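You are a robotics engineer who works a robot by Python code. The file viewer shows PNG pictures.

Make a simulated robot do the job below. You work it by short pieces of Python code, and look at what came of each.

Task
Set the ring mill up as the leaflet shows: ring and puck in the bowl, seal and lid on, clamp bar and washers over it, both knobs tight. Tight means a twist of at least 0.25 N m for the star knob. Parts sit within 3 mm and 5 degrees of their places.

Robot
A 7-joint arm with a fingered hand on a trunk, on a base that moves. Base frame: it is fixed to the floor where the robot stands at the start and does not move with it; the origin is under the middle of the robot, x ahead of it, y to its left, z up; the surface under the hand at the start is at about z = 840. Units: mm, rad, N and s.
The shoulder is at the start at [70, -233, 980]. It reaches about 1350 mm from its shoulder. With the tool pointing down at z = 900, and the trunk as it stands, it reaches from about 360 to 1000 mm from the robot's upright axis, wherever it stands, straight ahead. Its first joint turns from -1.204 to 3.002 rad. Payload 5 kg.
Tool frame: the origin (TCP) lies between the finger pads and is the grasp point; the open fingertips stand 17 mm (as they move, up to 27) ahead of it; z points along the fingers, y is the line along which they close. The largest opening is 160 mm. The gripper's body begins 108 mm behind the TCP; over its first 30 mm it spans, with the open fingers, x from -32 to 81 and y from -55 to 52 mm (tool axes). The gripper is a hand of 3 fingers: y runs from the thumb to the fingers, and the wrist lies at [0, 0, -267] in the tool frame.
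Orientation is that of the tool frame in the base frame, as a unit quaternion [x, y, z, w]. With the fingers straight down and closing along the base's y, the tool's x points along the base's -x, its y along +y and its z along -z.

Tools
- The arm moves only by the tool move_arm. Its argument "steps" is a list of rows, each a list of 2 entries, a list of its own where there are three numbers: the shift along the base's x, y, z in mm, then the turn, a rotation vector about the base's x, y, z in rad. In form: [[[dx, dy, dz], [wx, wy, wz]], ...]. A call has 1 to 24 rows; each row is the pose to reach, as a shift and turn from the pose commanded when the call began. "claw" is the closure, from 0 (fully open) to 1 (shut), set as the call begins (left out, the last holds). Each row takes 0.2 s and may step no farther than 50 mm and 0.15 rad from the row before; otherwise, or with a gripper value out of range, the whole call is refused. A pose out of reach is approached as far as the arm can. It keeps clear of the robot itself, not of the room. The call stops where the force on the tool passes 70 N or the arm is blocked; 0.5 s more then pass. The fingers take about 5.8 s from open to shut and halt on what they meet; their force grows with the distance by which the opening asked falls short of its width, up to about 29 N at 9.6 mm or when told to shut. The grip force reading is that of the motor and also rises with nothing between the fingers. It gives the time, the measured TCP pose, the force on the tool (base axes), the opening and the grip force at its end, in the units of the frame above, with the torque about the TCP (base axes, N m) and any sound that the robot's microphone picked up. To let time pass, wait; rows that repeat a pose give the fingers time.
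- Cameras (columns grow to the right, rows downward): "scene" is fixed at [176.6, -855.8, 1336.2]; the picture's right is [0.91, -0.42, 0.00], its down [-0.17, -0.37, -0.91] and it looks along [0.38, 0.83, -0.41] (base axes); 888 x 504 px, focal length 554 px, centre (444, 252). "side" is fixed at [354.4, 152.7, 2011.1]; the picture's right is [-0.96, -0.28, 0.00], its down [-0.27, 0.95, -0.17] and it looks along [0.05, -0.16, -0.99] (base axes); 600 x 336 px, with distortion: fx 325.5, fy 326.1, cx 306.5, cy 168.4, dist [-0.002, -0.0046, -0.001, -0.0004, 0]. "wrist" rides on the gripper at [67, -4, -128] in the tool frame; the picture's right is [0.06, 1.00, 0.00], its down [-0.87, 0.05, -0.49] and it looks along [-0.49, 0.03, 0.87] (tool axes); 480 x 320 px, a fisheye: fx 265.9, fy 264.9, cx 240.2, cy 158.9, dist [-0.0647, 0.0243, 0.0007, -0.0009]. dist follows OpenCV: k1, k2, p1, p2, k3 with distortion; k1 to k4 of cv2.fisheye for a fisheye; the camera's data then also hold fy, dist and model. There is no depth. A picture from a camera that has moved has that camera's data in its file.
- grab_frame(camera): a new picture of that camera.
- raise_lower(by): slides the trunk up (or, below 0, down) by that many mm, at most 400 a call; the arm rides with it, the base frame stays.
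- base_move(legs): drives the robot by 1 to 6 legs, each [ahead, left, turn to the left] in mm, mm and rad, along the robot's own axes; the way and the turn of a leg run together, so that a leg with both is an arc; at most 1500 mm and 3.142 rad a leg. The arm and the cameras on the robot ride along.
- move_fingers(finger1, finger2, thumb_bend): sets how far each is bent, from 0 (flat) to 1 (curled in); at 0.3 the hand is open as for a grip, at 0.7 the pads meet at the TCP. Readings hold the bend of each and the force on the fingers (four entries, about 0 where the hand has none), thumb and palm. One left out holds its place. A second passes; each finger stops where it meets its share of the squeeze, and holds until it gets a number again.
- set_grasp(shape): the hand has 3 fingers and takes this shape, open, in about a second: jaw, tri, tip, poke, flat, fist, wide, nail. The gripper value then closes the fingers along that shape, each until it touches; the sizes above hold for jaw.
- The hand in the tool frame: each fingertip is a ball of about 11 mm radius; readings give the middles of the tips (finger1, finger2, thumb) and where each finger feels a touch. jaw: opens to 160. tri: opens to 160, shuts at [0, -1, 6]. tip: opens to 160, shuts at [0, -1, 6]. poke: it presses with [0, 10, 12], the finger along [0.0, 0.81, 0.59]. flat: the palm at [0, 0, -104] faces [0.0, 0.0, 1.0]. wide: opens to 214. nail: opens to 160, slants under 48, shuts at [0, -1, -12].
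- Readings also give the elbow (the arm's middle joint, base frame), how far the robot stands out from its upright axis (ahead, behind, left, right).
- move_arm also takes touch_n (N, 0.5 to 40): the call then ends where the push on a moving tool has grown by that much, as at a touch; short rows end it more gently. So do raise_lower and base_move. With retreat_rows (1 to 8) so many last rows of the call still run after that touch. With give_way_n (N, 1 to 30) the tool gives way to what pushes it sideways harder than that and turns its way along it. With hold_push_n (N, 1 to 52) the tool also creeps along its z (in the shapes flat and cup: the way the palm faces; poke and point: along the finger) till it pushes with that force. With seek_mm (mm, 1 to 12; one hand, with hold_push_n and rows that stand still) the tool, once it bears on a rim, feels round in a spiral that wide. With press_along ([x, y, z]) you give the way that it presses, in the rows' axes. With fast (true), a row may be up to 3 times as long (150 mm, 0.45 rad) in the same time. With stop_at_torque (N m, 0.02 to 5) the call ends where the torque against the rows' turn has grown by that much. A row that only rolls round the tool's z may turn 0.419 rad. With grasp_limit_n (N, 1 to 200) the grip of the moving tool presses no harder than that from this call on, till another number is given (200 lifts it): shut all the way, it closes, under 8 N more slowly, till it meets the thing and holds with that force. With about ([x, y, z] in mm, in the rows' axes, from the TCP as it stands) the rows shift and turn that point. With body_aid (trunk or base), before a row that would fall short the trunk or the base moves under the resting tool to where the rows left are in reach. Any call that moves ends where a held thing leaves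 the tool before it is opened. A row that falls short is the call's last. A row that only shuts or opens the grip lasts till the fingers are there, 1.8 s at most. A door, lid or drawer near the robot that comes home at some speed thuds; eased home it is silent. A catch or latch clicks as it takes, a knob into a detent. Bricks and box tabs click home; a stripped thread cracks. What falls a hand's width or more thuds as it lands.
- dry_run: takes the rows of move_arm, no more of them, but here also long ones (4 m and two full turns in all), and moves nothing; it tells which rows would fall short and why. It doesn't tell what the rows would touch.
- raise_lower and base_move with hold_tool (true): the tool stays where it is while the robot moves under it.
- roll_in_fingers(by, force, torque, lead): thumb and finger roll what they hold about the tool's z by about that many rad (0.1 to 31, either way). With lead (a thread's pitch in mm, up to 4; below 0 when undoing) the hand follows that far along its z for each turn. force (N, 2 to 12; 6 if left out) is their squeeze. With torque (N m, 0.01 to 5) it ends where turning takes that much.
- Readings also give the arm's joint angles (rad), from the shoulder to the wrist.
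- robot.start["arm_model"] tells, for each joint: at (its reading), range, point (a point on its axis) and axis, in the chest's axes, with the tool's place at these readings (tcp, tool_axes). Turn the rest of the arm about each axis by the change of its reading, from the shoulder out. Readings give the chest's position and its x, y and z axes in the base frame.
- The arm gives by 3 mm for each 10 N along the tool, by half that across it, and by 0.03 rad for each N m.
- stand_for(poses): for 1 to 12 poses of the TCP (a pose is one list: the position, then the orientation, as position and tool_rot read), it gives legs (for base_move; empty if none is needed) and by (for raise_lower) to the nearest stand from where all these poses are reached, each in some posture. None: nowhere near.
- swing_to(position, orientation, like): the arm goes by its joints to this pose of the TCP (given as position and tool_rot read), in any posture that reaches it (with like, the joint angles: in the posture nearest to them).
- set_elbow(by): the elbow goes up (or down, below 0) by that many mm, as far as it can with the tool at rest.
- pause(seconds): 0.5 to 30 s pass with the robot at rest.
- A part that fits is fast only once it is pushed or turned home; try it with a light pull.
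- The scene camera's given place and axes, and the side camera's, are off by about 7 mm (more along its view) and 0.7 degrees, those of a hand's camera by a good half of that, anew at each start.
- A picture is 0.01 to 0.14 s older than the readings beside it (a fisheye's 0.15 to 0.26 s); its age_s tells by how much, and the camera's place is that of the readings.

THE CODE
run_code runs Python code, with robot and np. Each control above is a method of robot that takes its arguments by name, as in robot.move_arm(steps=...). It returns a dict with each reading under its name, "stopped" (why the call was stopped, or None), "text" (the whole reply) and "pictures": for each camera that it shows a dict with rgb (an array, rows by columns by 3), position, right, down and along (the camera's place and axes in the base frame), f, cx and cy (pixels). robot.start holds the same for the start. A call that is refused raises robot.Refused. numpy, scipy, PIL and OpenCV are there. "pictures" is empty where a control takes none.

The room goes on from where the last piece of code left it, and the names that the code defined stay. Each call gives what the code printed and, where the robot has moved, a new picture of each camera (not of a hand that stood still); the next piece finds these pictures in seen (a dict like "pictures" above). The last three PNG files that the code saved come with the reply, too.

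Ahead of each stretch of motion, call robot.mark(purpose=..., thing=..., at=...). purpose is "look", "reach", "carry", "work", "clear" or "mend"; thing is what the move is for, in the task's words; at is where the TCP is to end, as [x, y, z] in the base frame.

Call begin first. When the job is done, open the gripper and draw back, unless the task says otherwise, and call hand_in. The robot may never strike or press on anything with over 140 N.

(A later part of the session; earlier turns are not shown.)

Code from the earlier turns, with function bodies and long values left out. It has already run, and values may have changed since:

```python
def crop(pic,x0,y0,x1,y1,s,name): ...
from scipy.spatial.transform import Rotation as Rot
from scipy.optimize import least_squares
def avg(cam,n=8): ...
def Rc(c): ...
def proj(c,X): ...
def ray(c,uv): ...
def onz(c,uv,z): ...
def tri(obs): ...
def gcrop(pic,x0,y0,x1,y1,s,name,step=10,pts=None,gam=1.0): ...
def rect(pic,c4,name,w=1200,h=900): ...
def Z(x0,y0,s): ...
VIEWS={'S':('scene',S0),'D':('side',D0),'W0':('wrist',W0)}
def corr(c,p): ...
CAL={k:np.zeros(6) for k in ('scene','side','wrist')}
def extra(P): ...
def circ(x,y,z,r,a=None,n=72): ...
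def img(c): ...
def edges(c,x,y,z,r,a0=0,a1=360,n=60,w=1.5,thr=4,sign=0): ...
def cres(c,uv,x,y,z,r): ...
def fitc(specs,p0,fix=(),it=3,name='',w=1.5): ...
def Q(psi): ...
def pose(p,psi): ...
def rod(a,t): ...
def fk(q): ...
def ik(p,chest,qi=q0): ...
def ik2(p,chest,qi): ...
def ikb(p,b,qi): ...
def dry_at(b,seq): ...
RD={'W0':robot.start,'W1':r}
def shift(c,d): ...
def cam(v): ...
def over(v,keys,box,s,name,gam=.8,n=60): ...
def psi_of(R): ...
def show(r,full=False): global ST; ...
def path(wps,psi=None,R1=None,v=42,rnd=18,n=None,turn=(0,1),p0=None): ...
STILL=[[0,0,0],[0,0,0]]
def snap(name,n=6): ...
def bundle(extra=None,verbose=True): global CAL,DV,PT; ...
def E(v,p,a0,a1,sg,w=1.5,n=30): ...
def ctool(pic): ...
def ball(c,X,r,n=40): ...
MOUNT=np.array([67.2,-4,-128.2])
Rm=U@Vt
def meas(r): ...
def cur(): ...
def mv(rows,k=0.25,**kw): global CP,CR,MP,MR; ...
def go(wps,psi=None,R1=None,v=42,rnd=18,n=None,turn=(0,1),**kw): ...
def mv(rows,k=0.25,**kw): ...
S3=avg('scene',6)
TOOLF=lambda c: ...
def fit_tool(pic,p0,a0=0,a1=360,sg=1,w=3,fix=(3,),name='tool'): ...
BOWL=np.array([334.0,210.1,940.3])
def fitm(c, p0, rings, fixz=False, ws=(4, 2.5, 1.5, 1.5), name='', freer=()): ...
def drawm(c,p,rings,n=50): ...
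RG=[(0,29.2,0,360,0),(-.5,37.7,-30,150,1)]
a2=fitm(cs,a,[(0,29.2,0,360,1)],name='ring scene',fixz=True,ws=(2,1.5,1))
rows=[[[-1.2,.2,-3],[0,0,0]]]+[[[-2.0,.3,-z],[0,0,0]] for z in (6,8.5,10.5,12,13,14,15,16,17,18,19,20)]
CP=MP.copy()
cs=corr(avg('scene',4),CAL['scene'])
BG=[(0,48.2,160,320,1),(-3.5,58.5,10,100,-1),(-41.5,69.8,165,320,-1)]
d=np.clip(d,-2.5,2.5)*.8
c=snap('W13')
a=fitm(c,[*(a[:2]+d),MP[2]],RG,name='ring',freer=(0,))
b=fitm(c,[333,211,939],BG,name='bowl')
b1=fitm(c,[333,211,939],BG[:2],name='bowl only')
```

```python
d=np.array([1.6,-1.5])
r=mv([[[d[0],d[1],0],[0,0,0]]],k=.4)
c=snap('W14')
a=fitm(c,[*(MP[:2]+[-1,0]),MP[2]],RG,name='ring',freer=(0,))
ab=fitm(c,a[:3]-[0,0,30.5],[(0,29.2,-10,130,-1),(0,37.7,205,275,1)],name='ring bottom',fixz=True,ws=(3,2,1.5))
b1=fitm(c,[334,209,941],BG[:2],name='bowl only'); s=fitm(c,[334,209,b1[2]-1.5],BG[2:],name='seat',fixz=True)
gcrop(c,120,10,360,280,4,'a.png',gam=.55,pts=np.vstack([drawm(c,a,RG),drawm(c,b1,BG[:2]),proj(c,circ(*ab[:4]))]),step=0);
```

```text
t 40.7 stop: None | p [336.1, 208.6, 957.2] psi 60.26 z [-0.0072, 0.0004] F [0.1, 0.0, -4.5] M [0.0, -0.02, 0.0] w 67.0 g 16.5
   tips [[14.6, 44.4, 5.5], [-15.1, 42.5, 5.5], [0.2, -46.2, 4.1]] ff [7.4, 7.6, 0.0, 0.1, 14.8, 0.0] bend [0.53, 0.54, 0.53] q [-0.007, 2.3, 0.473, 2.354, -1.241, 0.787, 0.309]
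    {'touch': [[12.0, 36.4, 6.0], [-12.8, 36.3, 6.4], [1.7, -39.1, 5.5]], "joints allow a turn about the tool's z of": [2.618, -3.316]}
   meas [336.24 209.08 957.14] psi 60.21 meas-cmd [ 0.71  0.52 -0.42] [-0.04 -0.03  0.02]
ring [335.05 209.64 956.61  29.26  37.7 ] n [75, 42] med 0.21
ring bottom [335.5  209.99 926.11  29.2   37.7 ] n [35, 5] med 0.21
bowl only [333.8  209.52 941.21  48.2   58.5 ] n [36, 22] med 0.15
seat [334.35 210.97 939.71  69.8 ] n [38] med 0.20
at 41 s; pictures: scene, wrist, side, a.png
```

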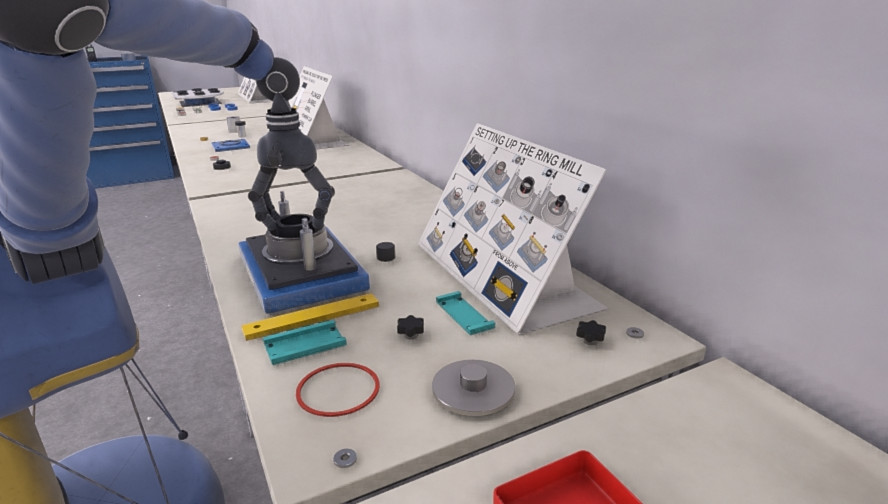

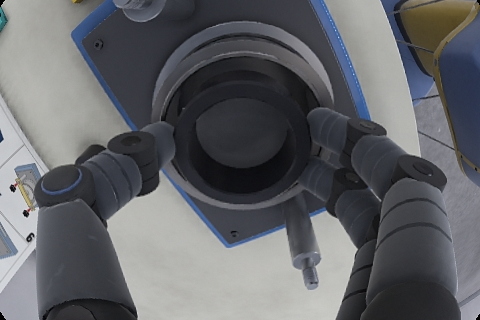

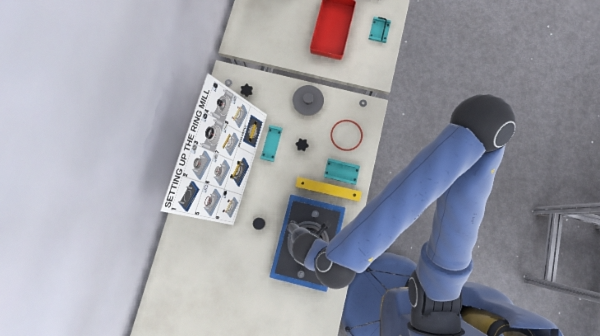

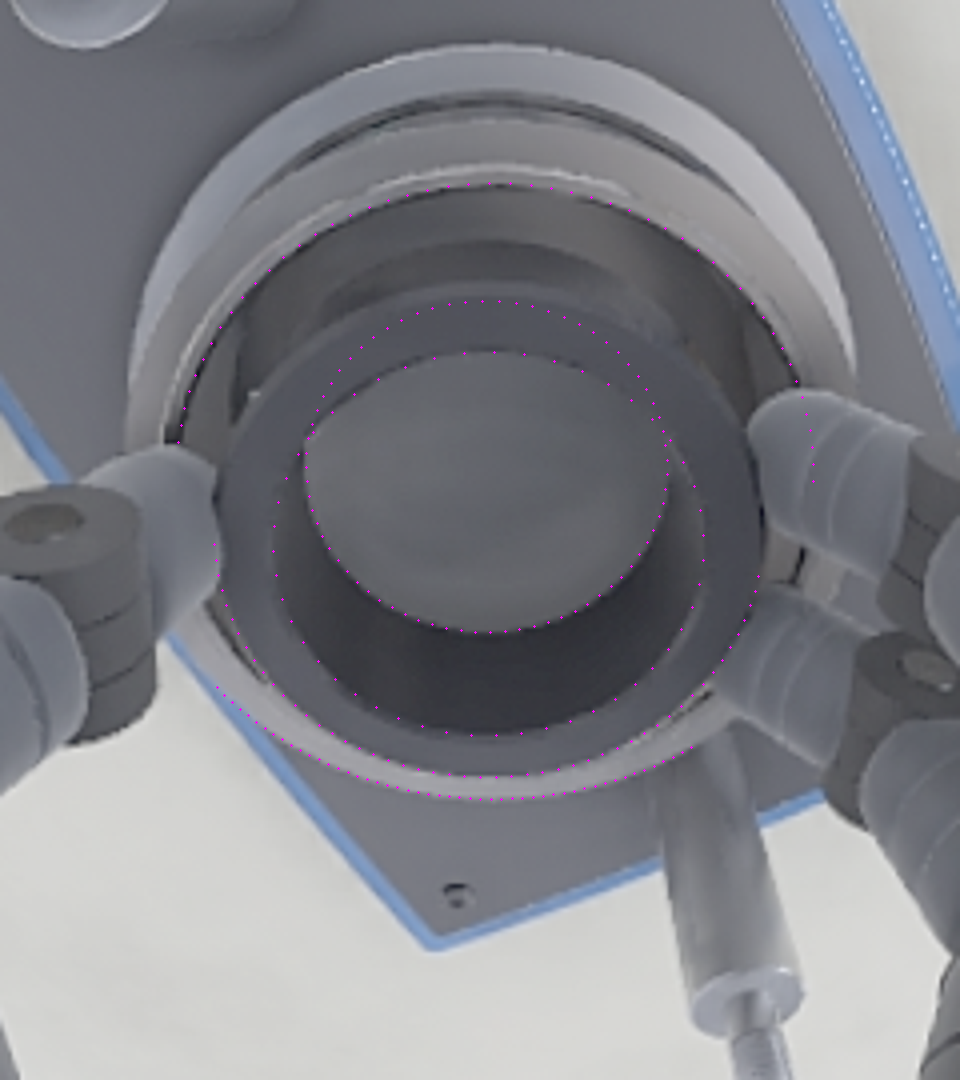

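```python
robot.mark(purpose="clear",thing="ring",at=[336,209,985])
r=mv([STILL],claw=1-76/160,k=.1); print(r['text'])
c=snap('W15')
RG2=[(0,29.2,0,360,0),(-.5,37.7,0,360,0)]
a=fitm(c,[335,210,932],RG2,name='ring',ws=(5,3,2,1.5))
b1=fitm(c,[334,209,941],BG[:2],name='bowl only')
gcrop(c,120,10,360,280,4,'a.png',gam=.5,pts=np.vstack([drawm(c,a,RG2),drawm(c,b1,BG[:2])]),step=0);
```

```text
t 41.7 stop: None | p [336.0, 208.2, 957.6] psi 60.00 z [-0.0035, -0.002] F [0.0, -0.4, 0.8] M [-0.03, 0.01, -0.02] w 75.6 g 0.0
   tips [[15.1, 48.5, 5.5], [-15.5, 47.5, 6.0], [-0.1, -50.1, 5.1]] ff [0.0, 0.1, 0.0, 0.0, 0.0, 0.0] bend [0.51, 0.51, 0.51] q [-0.007, 2.299, 0.471, 2.354, -1.241, 0.785, 0.307]
    {'mean force': [0.14, 0.12, -1.8], "joints allow a turn about the tool's z of": [2.618, -3.316]}
   meas [336.13 208.68 957.49] psi 60.07 meas-cmd [ 0.31 -0.09  0.11] [-0.09 -0.14 -0.12]
t: 41.7
position: [336.0, 208.2, 957.6]
tool_rot: [-0.5, 0.866, 0.0, -0.002]
contact_force: [0.0, -0.4, 0.8]
mean force: [0.14, 0.12, -1.8]
moment: [-0.03, 0.01, -0.02]
width: 75.6
grasp_force: 0.0
shape: jaw
bend: [0.51, 0.51, 0.51]
finger forces: [0.0, 0.1, 0.0, 0.0, 0.0, 0.0]
fingertips: [[15.1, 48.5, 5.5], [-15.5, 47.5, 6.0], [-0.1, -50.1, 5.1]]
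joint angles: [-0.007, 2.299, 0.471, 2.354, -1.241, 0.785, 0.307]
elbow: [63.9, -136.7, 1366.2]
joints allow a turn about the tool's z of: [2.618, -3.316]
trunk travel left (down, up): [-370.0, 570.0]
robot x, y, heading: [-201.7, 453.5, 0.253]
stands out: [533.0, 280.0, 280.0, 745.0]
chest position: [-196.9, 452.9, 979.3]
chest axes: [[0.9681, 0.2507, -0.0019], [-0.2507, 0.968, 0.0047], [0.0031, -0.0041, 1.0]]
ring [335.54 211.75 928.75  29.2   37.7 ] n [29, 21] med 0.38
bowl only [334.05 210.9  940.54  48.2   58.5 ] n [34, 22] med 0.18
at 42 s; pictures: scene, wrist, side, a.png
```

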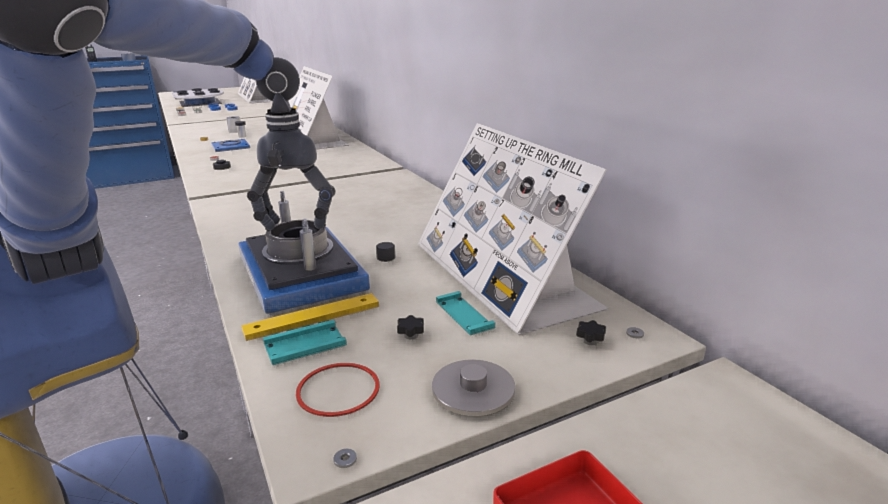

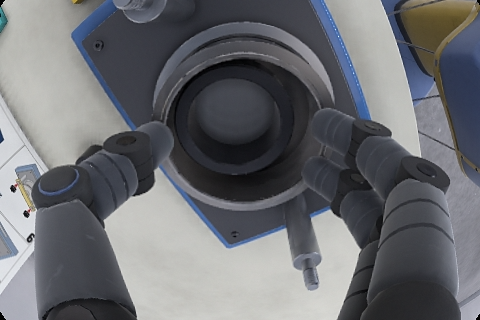

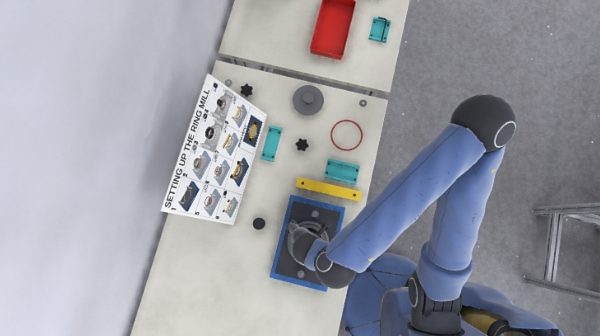

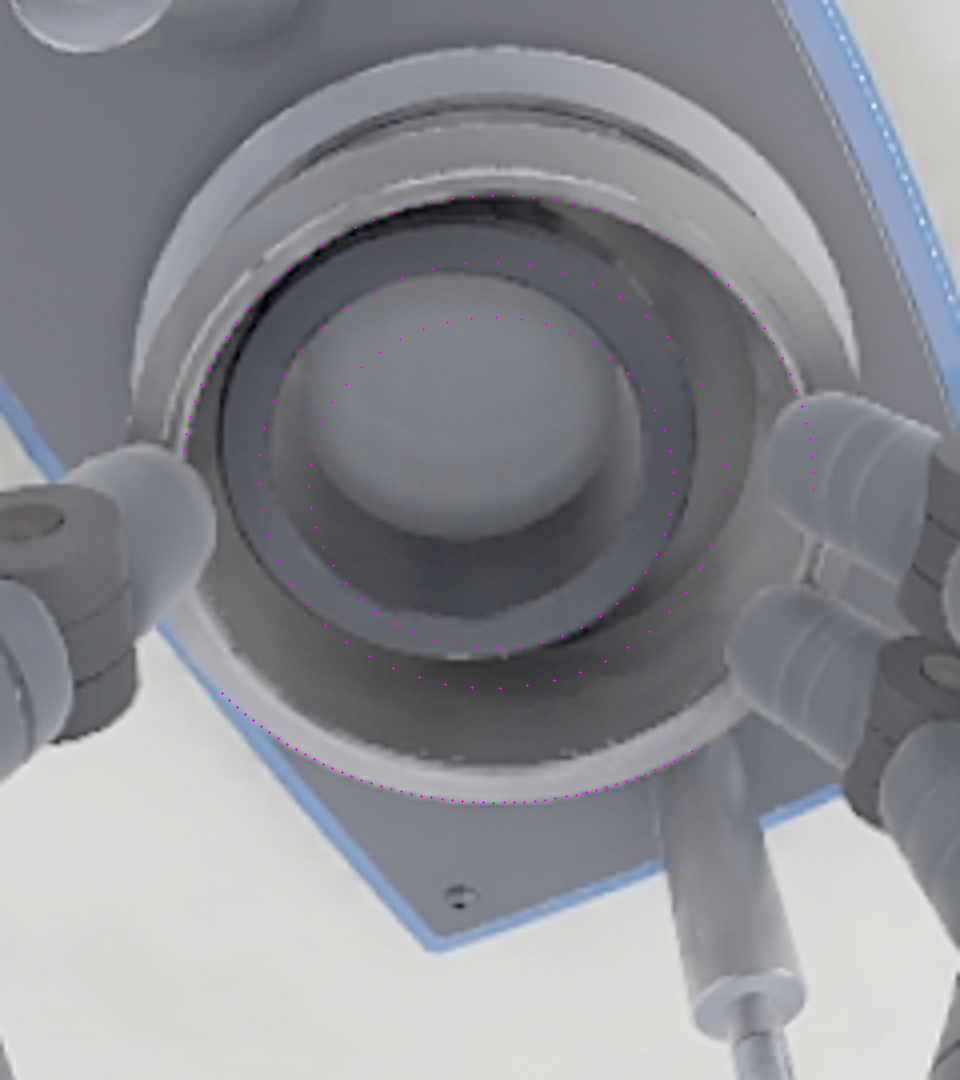

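```python
w=Z(120,10,4); g=onz(c,[w(458,443)],932)[0]
a=fitm(c,g,RG2,name='ring',ws=(4,3,2,1.5))
BG3=[(0,48.2,165,325,1),(0,48.2,0,110,1),(-3.5,58.5,10,100,-1)]
b1=fitm(c,[334,210,941],BG3,name='bowl only'); s=fitm(c,[334,209,b1[2]-1],BG[2:],name='seat',fixz=True)
gcrop(c,120,10,360,280,4,'a.png',gam=.5,pts=np.vstack([drawm(c,a,RG2),drawm(c,b1,BG3)]),step=0);
# geometry of shut fingers (from W3 / S3)
c3=cam('W3'); cs3=corr(S3,CAL['scene']); p3=np.array(RD['W3']['position']); R3=Rot.from_quat(RD['W3']['tool_rot'])
ws=Z(300,110,8); ww=Z(70,80,4)
for n,us,uw in (('f1 dip',(316,752),(935,145)),('f1 pip',(236,625),(1203,298)),('th dip',(490,735),(479,246)),('th pip',(572,622),(158,365))):
    X,e=tri([(cs3,np.array(ws(*us))),(c3,np.array(ww(*uw)))]); print(n,R3.inv().apply(X-p3),e)
```

```text
ring [337.44 202.97 929.77  29.2   37.7 ] n [85, 65] med 0.36
bowl only [334.09 210.93 940.15  48.2   48.2   58.5 ] n [36, 17, 22] med 0.20
seat [334.05 211.08 939.15  69.8 ] n [38] med 0.10
f1 dip [ 27.    26.66 -14.12] [array([-0.3, -0. ]), array([-1.2,  0.3])]
f1 pip [ 27.93  45.56 -50.02] [array([0., 0.]), array([0.2, 0. ])]
th dip [ 14.38 -22.54 -18.8 ] [array([ 0.8, -0.4]), array([ 3.5, -2.3])]
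th pip [ 16.95 -48.43 -53.09] [array([ 0.1, -0.1]), array([ 0.8, -0.8])]
at 42 s; pictures: a.png
```

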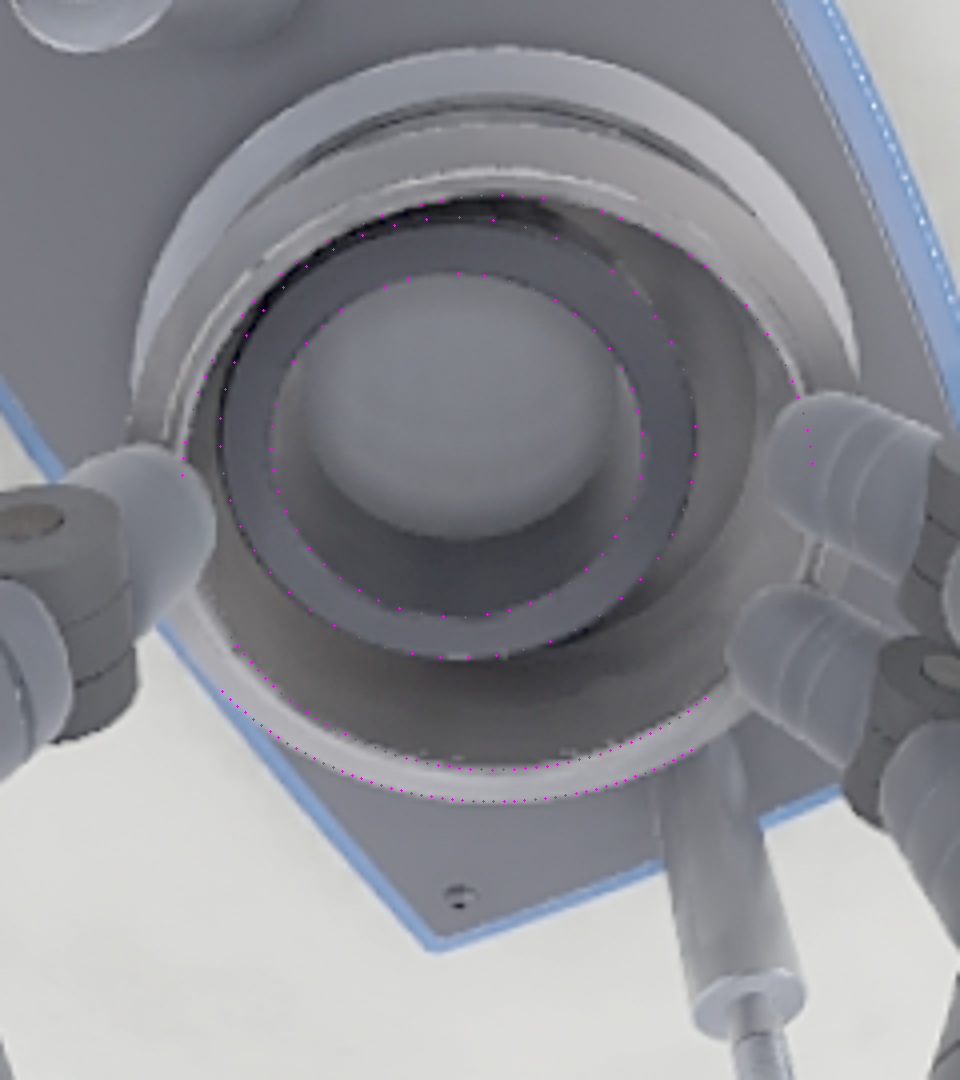

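```python
yh=Q(60).apply([0,1,0])[:2]
st=a[:2]-1.0*yh+[-.3,-.3]; en=b1[:2]+2.2*yh+[-.3,-.6]
robot.mark(purpose="mend",thing="ring",at=[*en,937])
r=go([[*st,957.5]],n=2,claw=1,k=.2)
if r['width']>4: r=mv([STILL],claw=1,k=0)
r=go([[*st,937]],v=5,touch_n=2.5,k=.2)
c=snap('W16',4)
gcrop(c,120,10,360,280,4,'a.png',gam=.5,step=0);
```

```text
t 42.6 stop: None | p [338.1, 201.3, 957.2] psi 60.00 z [-0.0045, -0.0003] F [-0.6, -0.3, -0.3] M [0.01, 0.02, -0.06] w 55.4 g 0.0
   tips [[14.9, 39.1, 6.9], [-14.8, 39.0, 5.9], [0.3, -39.9, 5.2]] ff [0.1, 0.1, 0.0, 0.0, 0.1, 0.0] bend [0.56, 0.56, 0.56] q [0.002, 2.292, 0.456, 2.349, -1.253, 0.782, 0.286]
    {"joints allow a turn about the tool's z of": [2.618, -3.316]}
   meas [338.11 201.54 957.02] psi 60.07 meas-cmd [ 0.1  -0.63 -0.48] [-0.   -0.08 -0.12]
t 43.7 stop: None | p [338.0, 201.4, 957.1] psi 60.00 z [-0.0045, -0.0003] F [0.2, 0.5, -0.2] M [-0.05, 0.0, 0.0] w 17.6 g 0.0
   tips [[14.6, 20.2, 7.3], [-14.7, 22.3, 6.4], [0.5, -20.0, 5.4]] ff [0.0, 0.1, 0.1, 0.1, 0.0, 0.1] bend [0.65, 0.64, 0.66] q [0.002, 2.292, 0.456, 2.349, -1.253, 0.782, 0.286]
    {'mean force': [0.0, -0.27, 0.27], "joints allow a turn about the tool's z of": [2.618, -3.316]}
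   meas [338.04 201.54 956.96] psi 60.07 meas-cmd [ 0.02 -0.5  -0.44] [-0.   -0.06 -0.09]
t 45.7 stop: None | p [338.8, 202.1, 936.8] psi 60.00 z [-0.0045, -0.0003] F [0.0, -0.1, -0.4] M [0.0, -0.02, 0.0] w 0.1 g 2.7
   tips [[15.3, 6.4, 5.7], [-14.8, 9.6, 6.6], [0.1, -7.0, 4.4]] ff [0.1, 0.0, 0.0, 0.1, 0.0, 0.0] bend [0.71, 0.71, 0.7] q [-0.021, 2.279, 0.449, 2.37, -1.232, 0.744, 0.309]
    {"joints allow a turn about the tool's z of": [2.618, -3.316]}
   meas [339.13 202.34 937.  ] psi 60.07 meas-cmd [ 1.13  0.18 -0.  ] [ 0.02 -0.08 -0.09]
at 46 s; pictures: scene, wrist, side, a.png
```

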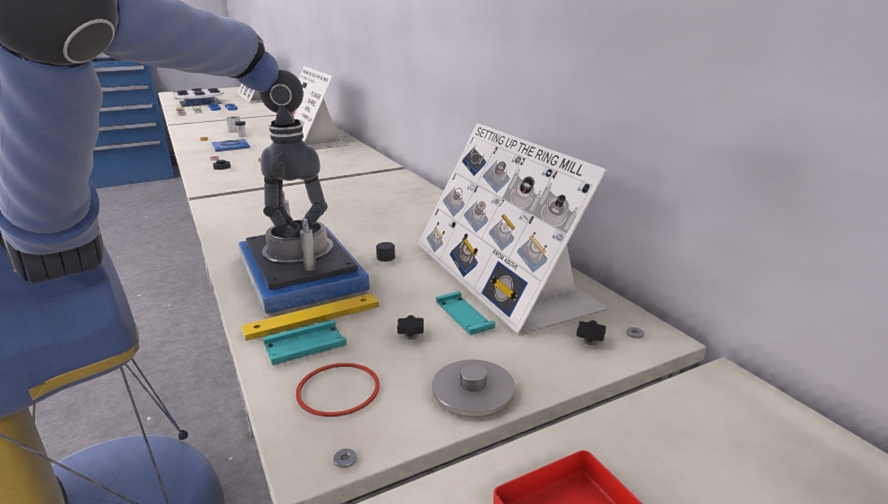

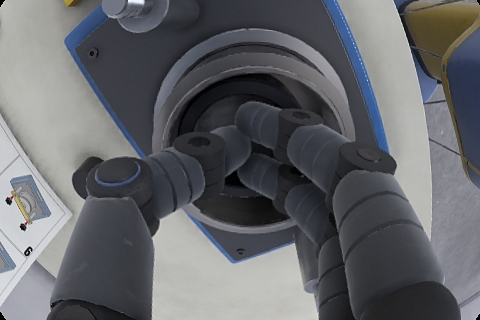

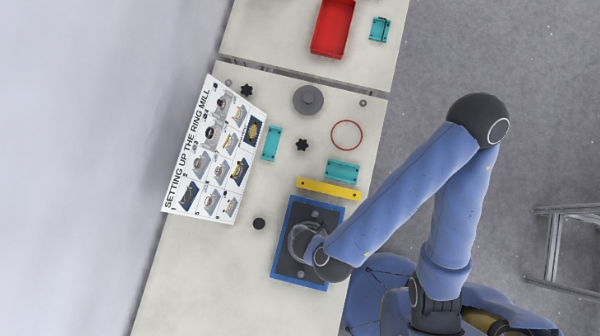

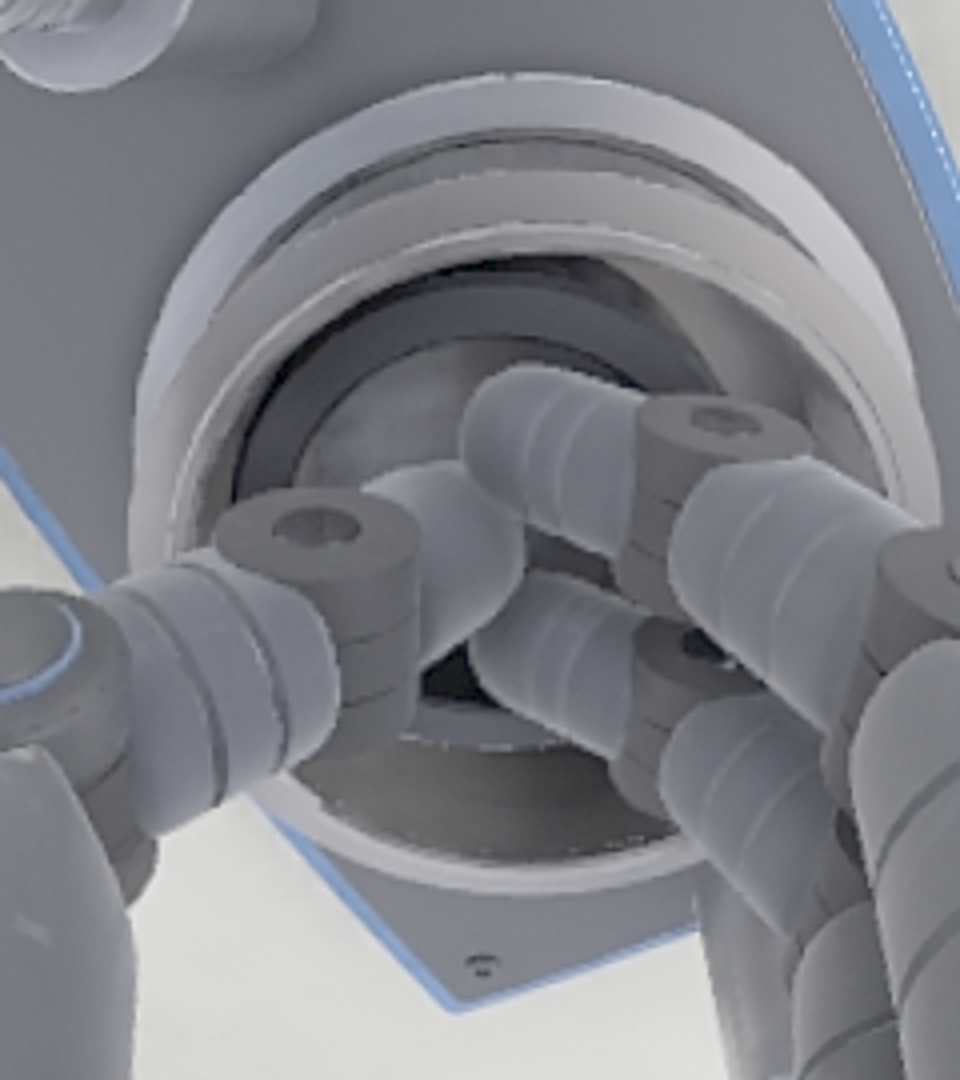

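```python
RG3=[(0,29.2,215,315,-1),(0,29.2,62,80,1),(-.5,37.7,48,75,0),(-.5,37.4,190,320,0)]
BG4=[(0,48.2,170,320,1),(-3.5,58.5,25,80,-1)]
def ringoff(c,g):
    b1=fitm(c,[334,210.5,940.2],BG4,name='bowl'); a=fitm(c,[*g,b1[2]-10.4],RG3,name='ring',fixz=True,ws=(6,4,2,1.5))
    print('off',a[:2]-b1[:2]); gcrop(c,120,10,360,280,4,'a.png',gam=.5,pts=np.vstack([drawm(c,a,RG3,20),drawm(c,b1,BG4,20)]),step=0); return a,b1
a,b1=ringoff(c,[337.4,203])
r=go([[*en,937]],v=3,k=.2)
c=snap('W17',4); a,b1=ringoff(c,[335,209])
```

```text
bowl [332.96 210.63 940.69  48.2   58.5 ] n [33, 13] med 0.23
ring [337.59 203.21 930.29  29.2   29.2   37.7   37.4 ] n [24, 8, 9, 14] med 0.43
off [ 4.63 -7.42]
t 47.0 stop: None | p [333.8, 210.2, 937.3] psi 60.00 z [-0.0035, -0.002] F [0.3, -1.4, 1.3] M [0.01, -0.04, 0.01] w 0.1 g 2.7
   tips [[15.3, 6.4, 5.7], [-14.8, 6.6, 5.1], [0.1, -7.0, 4.4]] ff [0.0, 3.6, 0.1, 0.1, 0.1, 0.1] bend [0.72, 0.71, 0.7] q [-0.024, 2.285, 0.466, 2.384, -1.218, 0.749, 0.34]
    {'touch': [None, [-16.2, 12.7, 7.9], None], "joints allow a turn about the tool's z of": [2.618, -3.316]}
   meas [333.4  210.16 936.83] psi 60.08 meas-cmd [ 1.51 -1.27 -0.17] [-0.03 -0.06 -0.07]
bowl [331.68 211.4  940.91  48.2   58.5 ] n [29, 13] med 0.25
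ring [333.47 207.65 930.51  29.2   29.2   37.7   37.4 ] n [17, 4, 11, 24] med 0.46
off [ 1.79 -3.75]
at 47 s; pictures: scene, wrist, side, a.png
```

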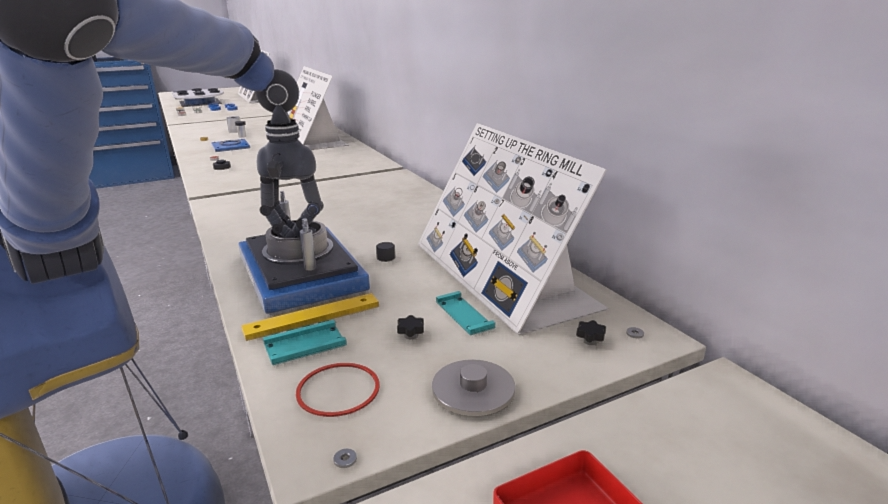

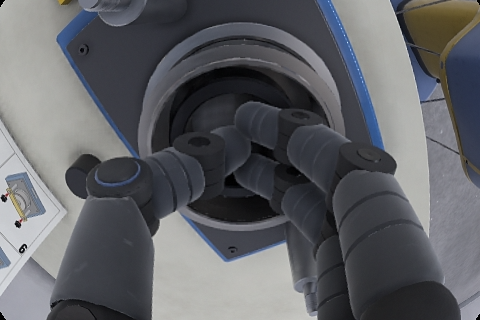

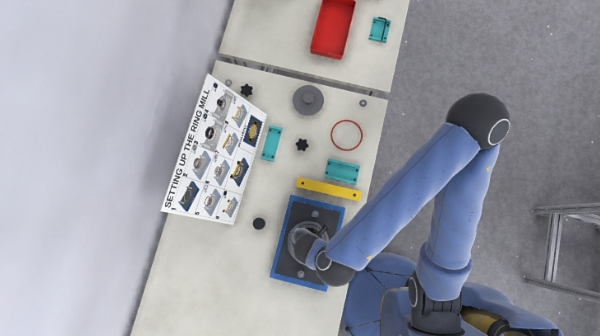

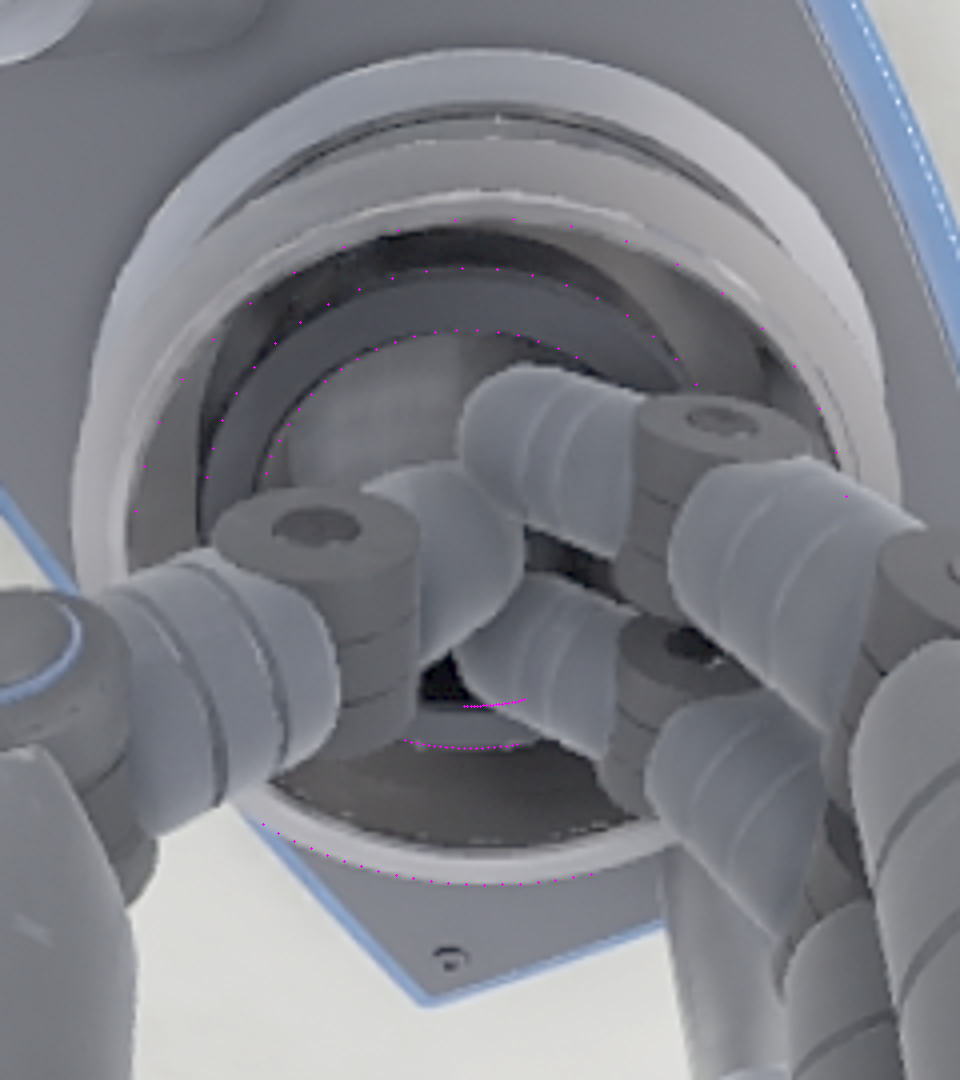

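```python
BG4=[(0,48.2,165,320,1),(0,48.2,25,85,1),(-3.5,58.5,25,80,-1),(-41.5,69.8,170,315,-1)]
def ringoff(c,g):
    b1=fitm(c,[333.5,211,940],BG4,name='bowl',ws=(5,4,3,2)); s=fitm(c,b1,BG4[3:],name='seat',fixz=True)
    a=fitm(c,[*g,b1[2]-10.4],RG3,name='ring',fixz=True,ws=(6,4,2,1.5))
    print('off',a[:2]-b1[:2],a[:2]-s[:2]); gcrop(c,120,10,360,280,4,'a.png',gam=.5,pts=np.vstack([drawm(c,a,RG3,20),drawm(c,b1,BG4,20)]),step=0); return a,b1,s
ringoff(cam('W16'),[337.4,203])
a,b1,s=ringoff(c,[333.5,207.6])
d=(b1[:2]+s[:2])/2-a[:2]; assert np.linalg.norm(d)<6
r=mv([[[*(d*.5),0],[0,0,0]],[[*d,0],[0,0,0]]],k=.2)
c=snap('W18',4); a,b1,s=ringoff(c,a[:2]+d)
```

```text
bowl [333.99 211.14 939.58  48.2   48.2   58.5   69.8 ] n [22, 15, 13, 36] med 0.40
seat [333.89 211.51 939.58  69.8 ] n [36] med 0.22
ring [337.98 203.65 929.18  29.2   29.2   37.7   37.4 ] n [23, 6, 11, 20] med 0.40
off [ 3.99 -7.49] [ 4.09 -7.86]
bowl [332.63 211.77 939.82  48.2   48.2   58.5   69.8 ] n [20, 13, 13, 36] med 0.36
seat [332.63 212.03 939.82  69.8 ] n [36] med 0.20
ring [334.38 208.1  929.42  29.2   29.2   37.7   37.4 ] n [20, 5, 10, 19] med 0.42
off [ 1.74 -3.67] [ 1.74 -3.93]
t 47.7 stop: None | p [331.6, 214.2, 937.6] psi 60.00 z [-0.0035, -0.002] F [1.3, -1.8, 1.5] M [0.02, -0.01, 0.01] w 0.1 g 2.9
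   tips [[15.3, 6.4, 5.7], [-14.8, 6.6, 5.1], [0.1, -7.0, 4.4]] ff [0.0, 3.8, 0.0, 0.1, 0.0, 0.0] bend [0.72, 0.71, 0.7] q [-0.028, 2.29, 0.475, 2.389, -1.21, 0.754, 0.356]
    {'touch': [None, [-16.1, 13.1, 5.6], None], "joints allow a turn about the tool's z of": [2.618, -3.316]}
   meas [331.12 214.93 937.33] psi 60.07 meas-cmd [ 0.67 -0.05  0.36] [-0.01 -0.12 -0.06]
bowl [333.3  213.02 940.16  48.2   48.2   58.5   69.8 ] n [19, 15, 13, 36] med 0.47
seat [333.17 213.32 940.16  69.8 ] n [36] med 0.19
ring [332.37 213.13 929.76  29.2   29.2   37.7   37.4 ] n [19, 5, 8, 21] med 0.48
off [-0.93  0.11] [-0.79 -0.2 ]
at 48 s; pictures: scene, wrist, side, a.png
```

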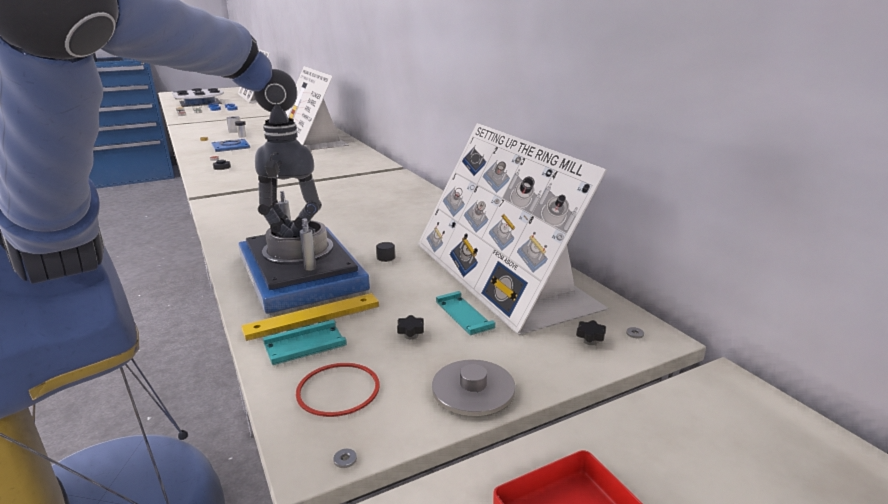

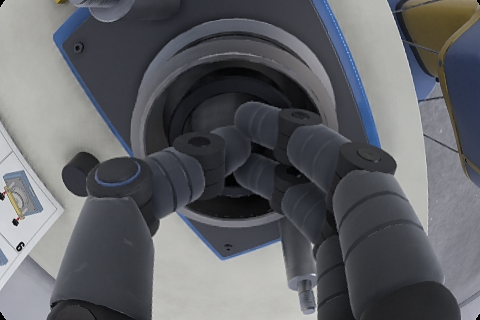

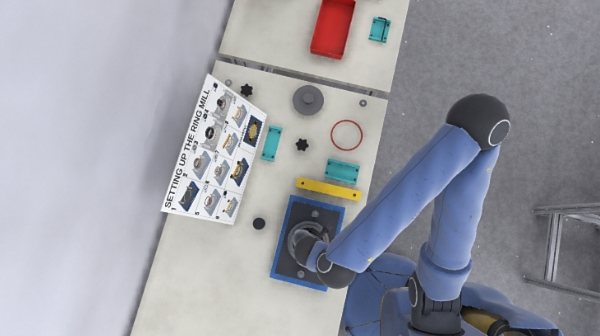

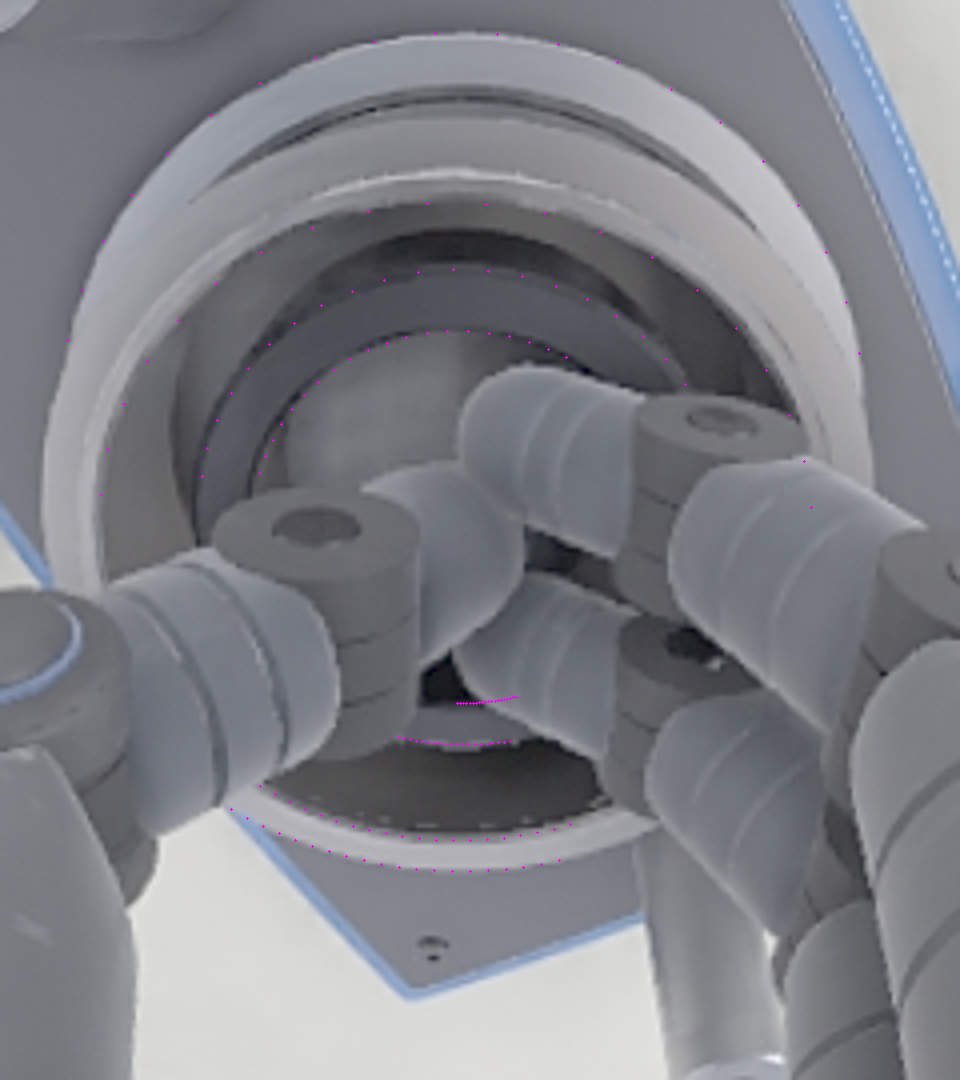

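```python
robot.mark(purpose="clear",thing="ring",at=[333,211,965])
r=mv([[[1.3,-2.2,1.5],[0,0,0]],[[2,-3.5,8],[0,0,0]],[[2,-3.5,22],[0,0,0]],[[4,-3.5,34],[0,0,0]]],k=.2)
c=snap('W19',4)
pk=np.array([514.8,199.5])-0.9*yh
robot.mark(purpose="reach",thing="puck",at=[*pk,874])
r=go([[420,208,978],[*pk,950],[*pk,905]],psi=60,v=28,claw=1-56/160)
c=snap('W20')
PG=[(-.3,20.6,-20,140,1)]
p_=fitm(c,[514.8,199.5,872],PG+[(-30.3,20.6,200,280,1)],name='puck',ws=(6,4,2,1.5))
gcrop(c,120,40,360,240,4,'a.png',gam=.5,pts=proj(c,circ(*p_[:4])),step=0);
```

```text
t 49.0 stop: None | p [335.3, 209.9, 970.3] psi 60.16 z [-0.0027, 0.0007] F [-0.1, 0.1, 0.3] M [-0.03, 0.02, -0.01] w 0.1 g 3.3
   tips [[15.3, 6.4, 5.7], [-14.6, 8.2, 4.8], [0.1, -7.0, 4.4]] ff [0.1, 0.0, 0.0, 0.0, 0.0, 0.1] bend [0.71, 0.71, 0.7] q [0.009, 2.314, 0.471, 2.34, -1.243, 0.812, 0.297]
    {"joints allow a turn about the tool's z of": [2.618, -3.316]}
   meas [334.95 210.46 969.81] psi 60.17 meas-cmd [ 0.37 -1.   -1.23] [ 0.06 -0.1   0.06]
t 51.6 stop: None | p [516.5, 199.8, 905.1] psi 60.26 z [0.0037, -0.0025] F [0.0, 0.1, -0.3] M [0.0, -0.06, -0.03] w 56.0 g 0.1
   tips [[14.5, 37.3, 6.8], [-15.4, 38.9, 6.8], [0.5, -40.1, 4.7]] ff [0.1, 0.0, 0.0, 0.0, 0.0, 0.1] bend [0.56, 0.56, 0.56] q [-0.316, 2.393, 0.401, 2.026, -1.133, 0.648, 0.115]
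    {"joints allow a turn about the tool's z of": [2.793, -3.142]}
   meas [516.06 200.28 904.63] psi 60.22 meas-cmd [ 0.48  1.23 -0.37] [-0.08 -0.28  0.22]
puck [515.62 200.16 869.8   20.6   20.6 ] n [40, 20] med 0.18
at 52 s; pictures: scene, wrist, side, a.png
```

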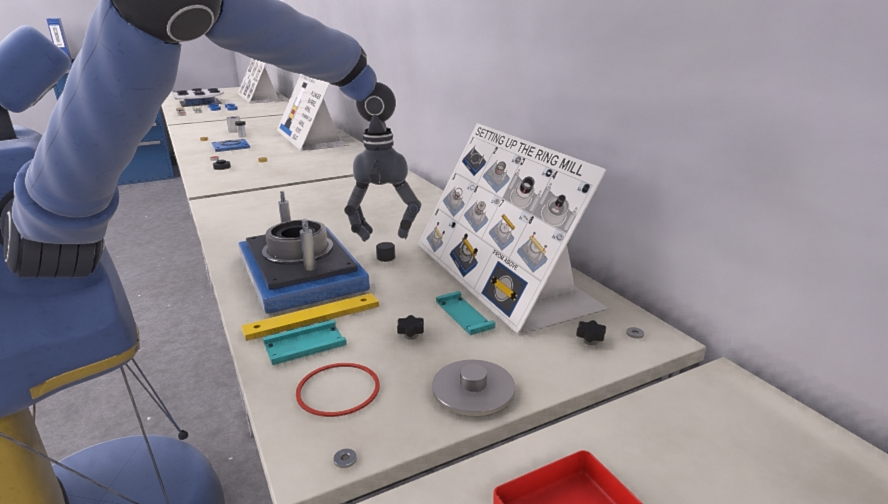

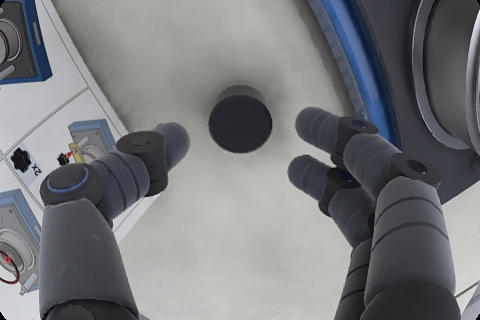

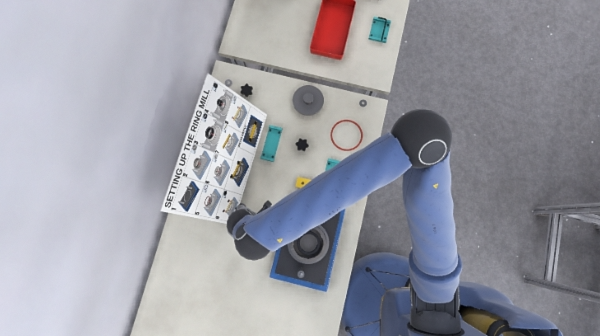

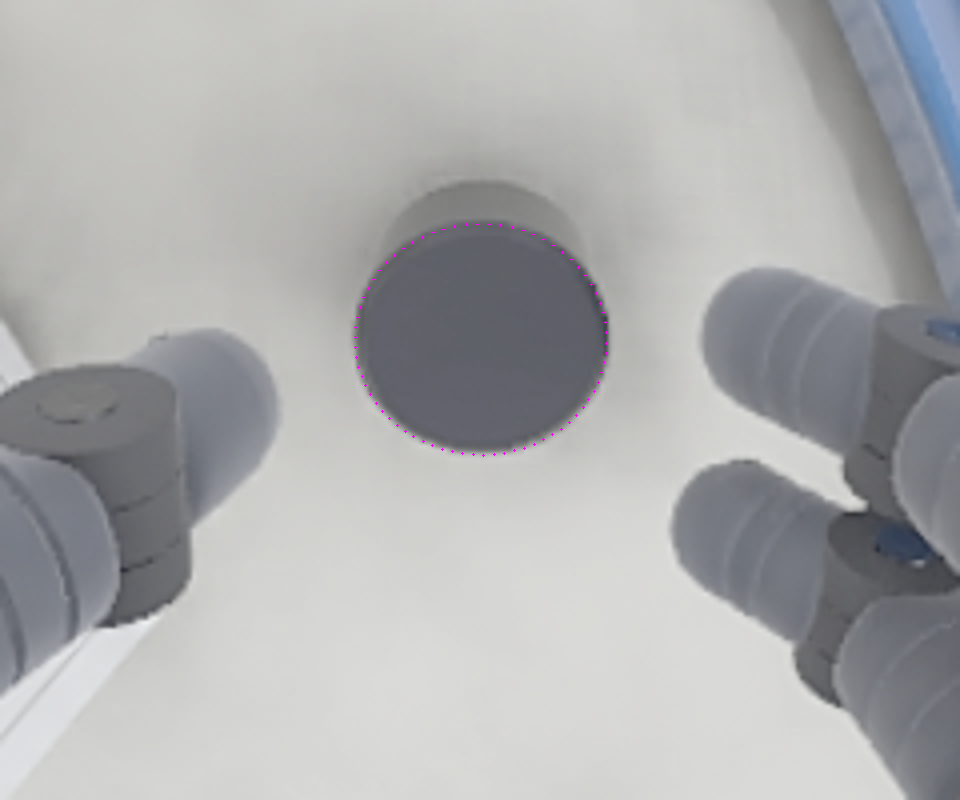

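```python
def camtcp(v):
    c=VIEWS[v][1]; R2=Rot.from_matrix(Rc(c).T@Rm); return np.array(c['position'])-R2.apply(MOUNT),R2
tp,tR=camtcp('W20'); d=p_[:3]-tp; print(tR.inv().apply(d))
dd=d[:2]-1.5*yh
r=go([[*(CP[:2]+dd),873]],v=9,psi=60)
c=snap('W21'); tp,tR=camtcp('W21')
p_=fitm(c,[515.3,200,871],PG+[(-30.3,20.6,200,280,1)],name='puck',ws=(6,4,2,1.5)); print(tR.inv().apply(p_[:3]-tp))
cs=corr(avg('scene',6),CAL['scene']); gcrop(cs,340,200,430,275,11,'b.png',gam=.6,step=0,pts=np.vstack([ball(cs,MP+MR.apply(X),10) for X in r['fingertips']]+[proj(cs,circ(514.3,199.6,871.5,20.5))]));
```

```text
[ 0.62 -0.11 34.37]
t 53.0 stop: None | p [516.0, 197.1, 872.2] psi 60.10 z [0.0035, 0.002] F [0.5, 0.5, 0.2] M [0.02, 0.0, 0.0] w 56.0 g 0.0
   tips [[14.5, 37.3, 6.8], [-15.4, 38.9, 6.8], [0.5, -40.1, 4.7]] ff [0.0, 0.0, 0.0, 0.0, 0.0, 0.1] bend [0.56, 0.56, 0.56] q [-0.353, 2.365, 0.403, 2.051, -1.115, 0.592, 0.134]
    {"joints allow a turn about the tool's z of": [2.793, -3.142]}
   meas [516.47 197.67 872.33] psi 60.17 meas-cmd [-0.53 -0.34 -0.67] [ 0.06 -0.24  0.17]
puck [516.18 199.02 870.2   20.6   20.6 ] n [40, 20] med 0.19
[-0.3   1.06  2.25]
at 53 s; pictures: scene, wrist, side, b.png
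```

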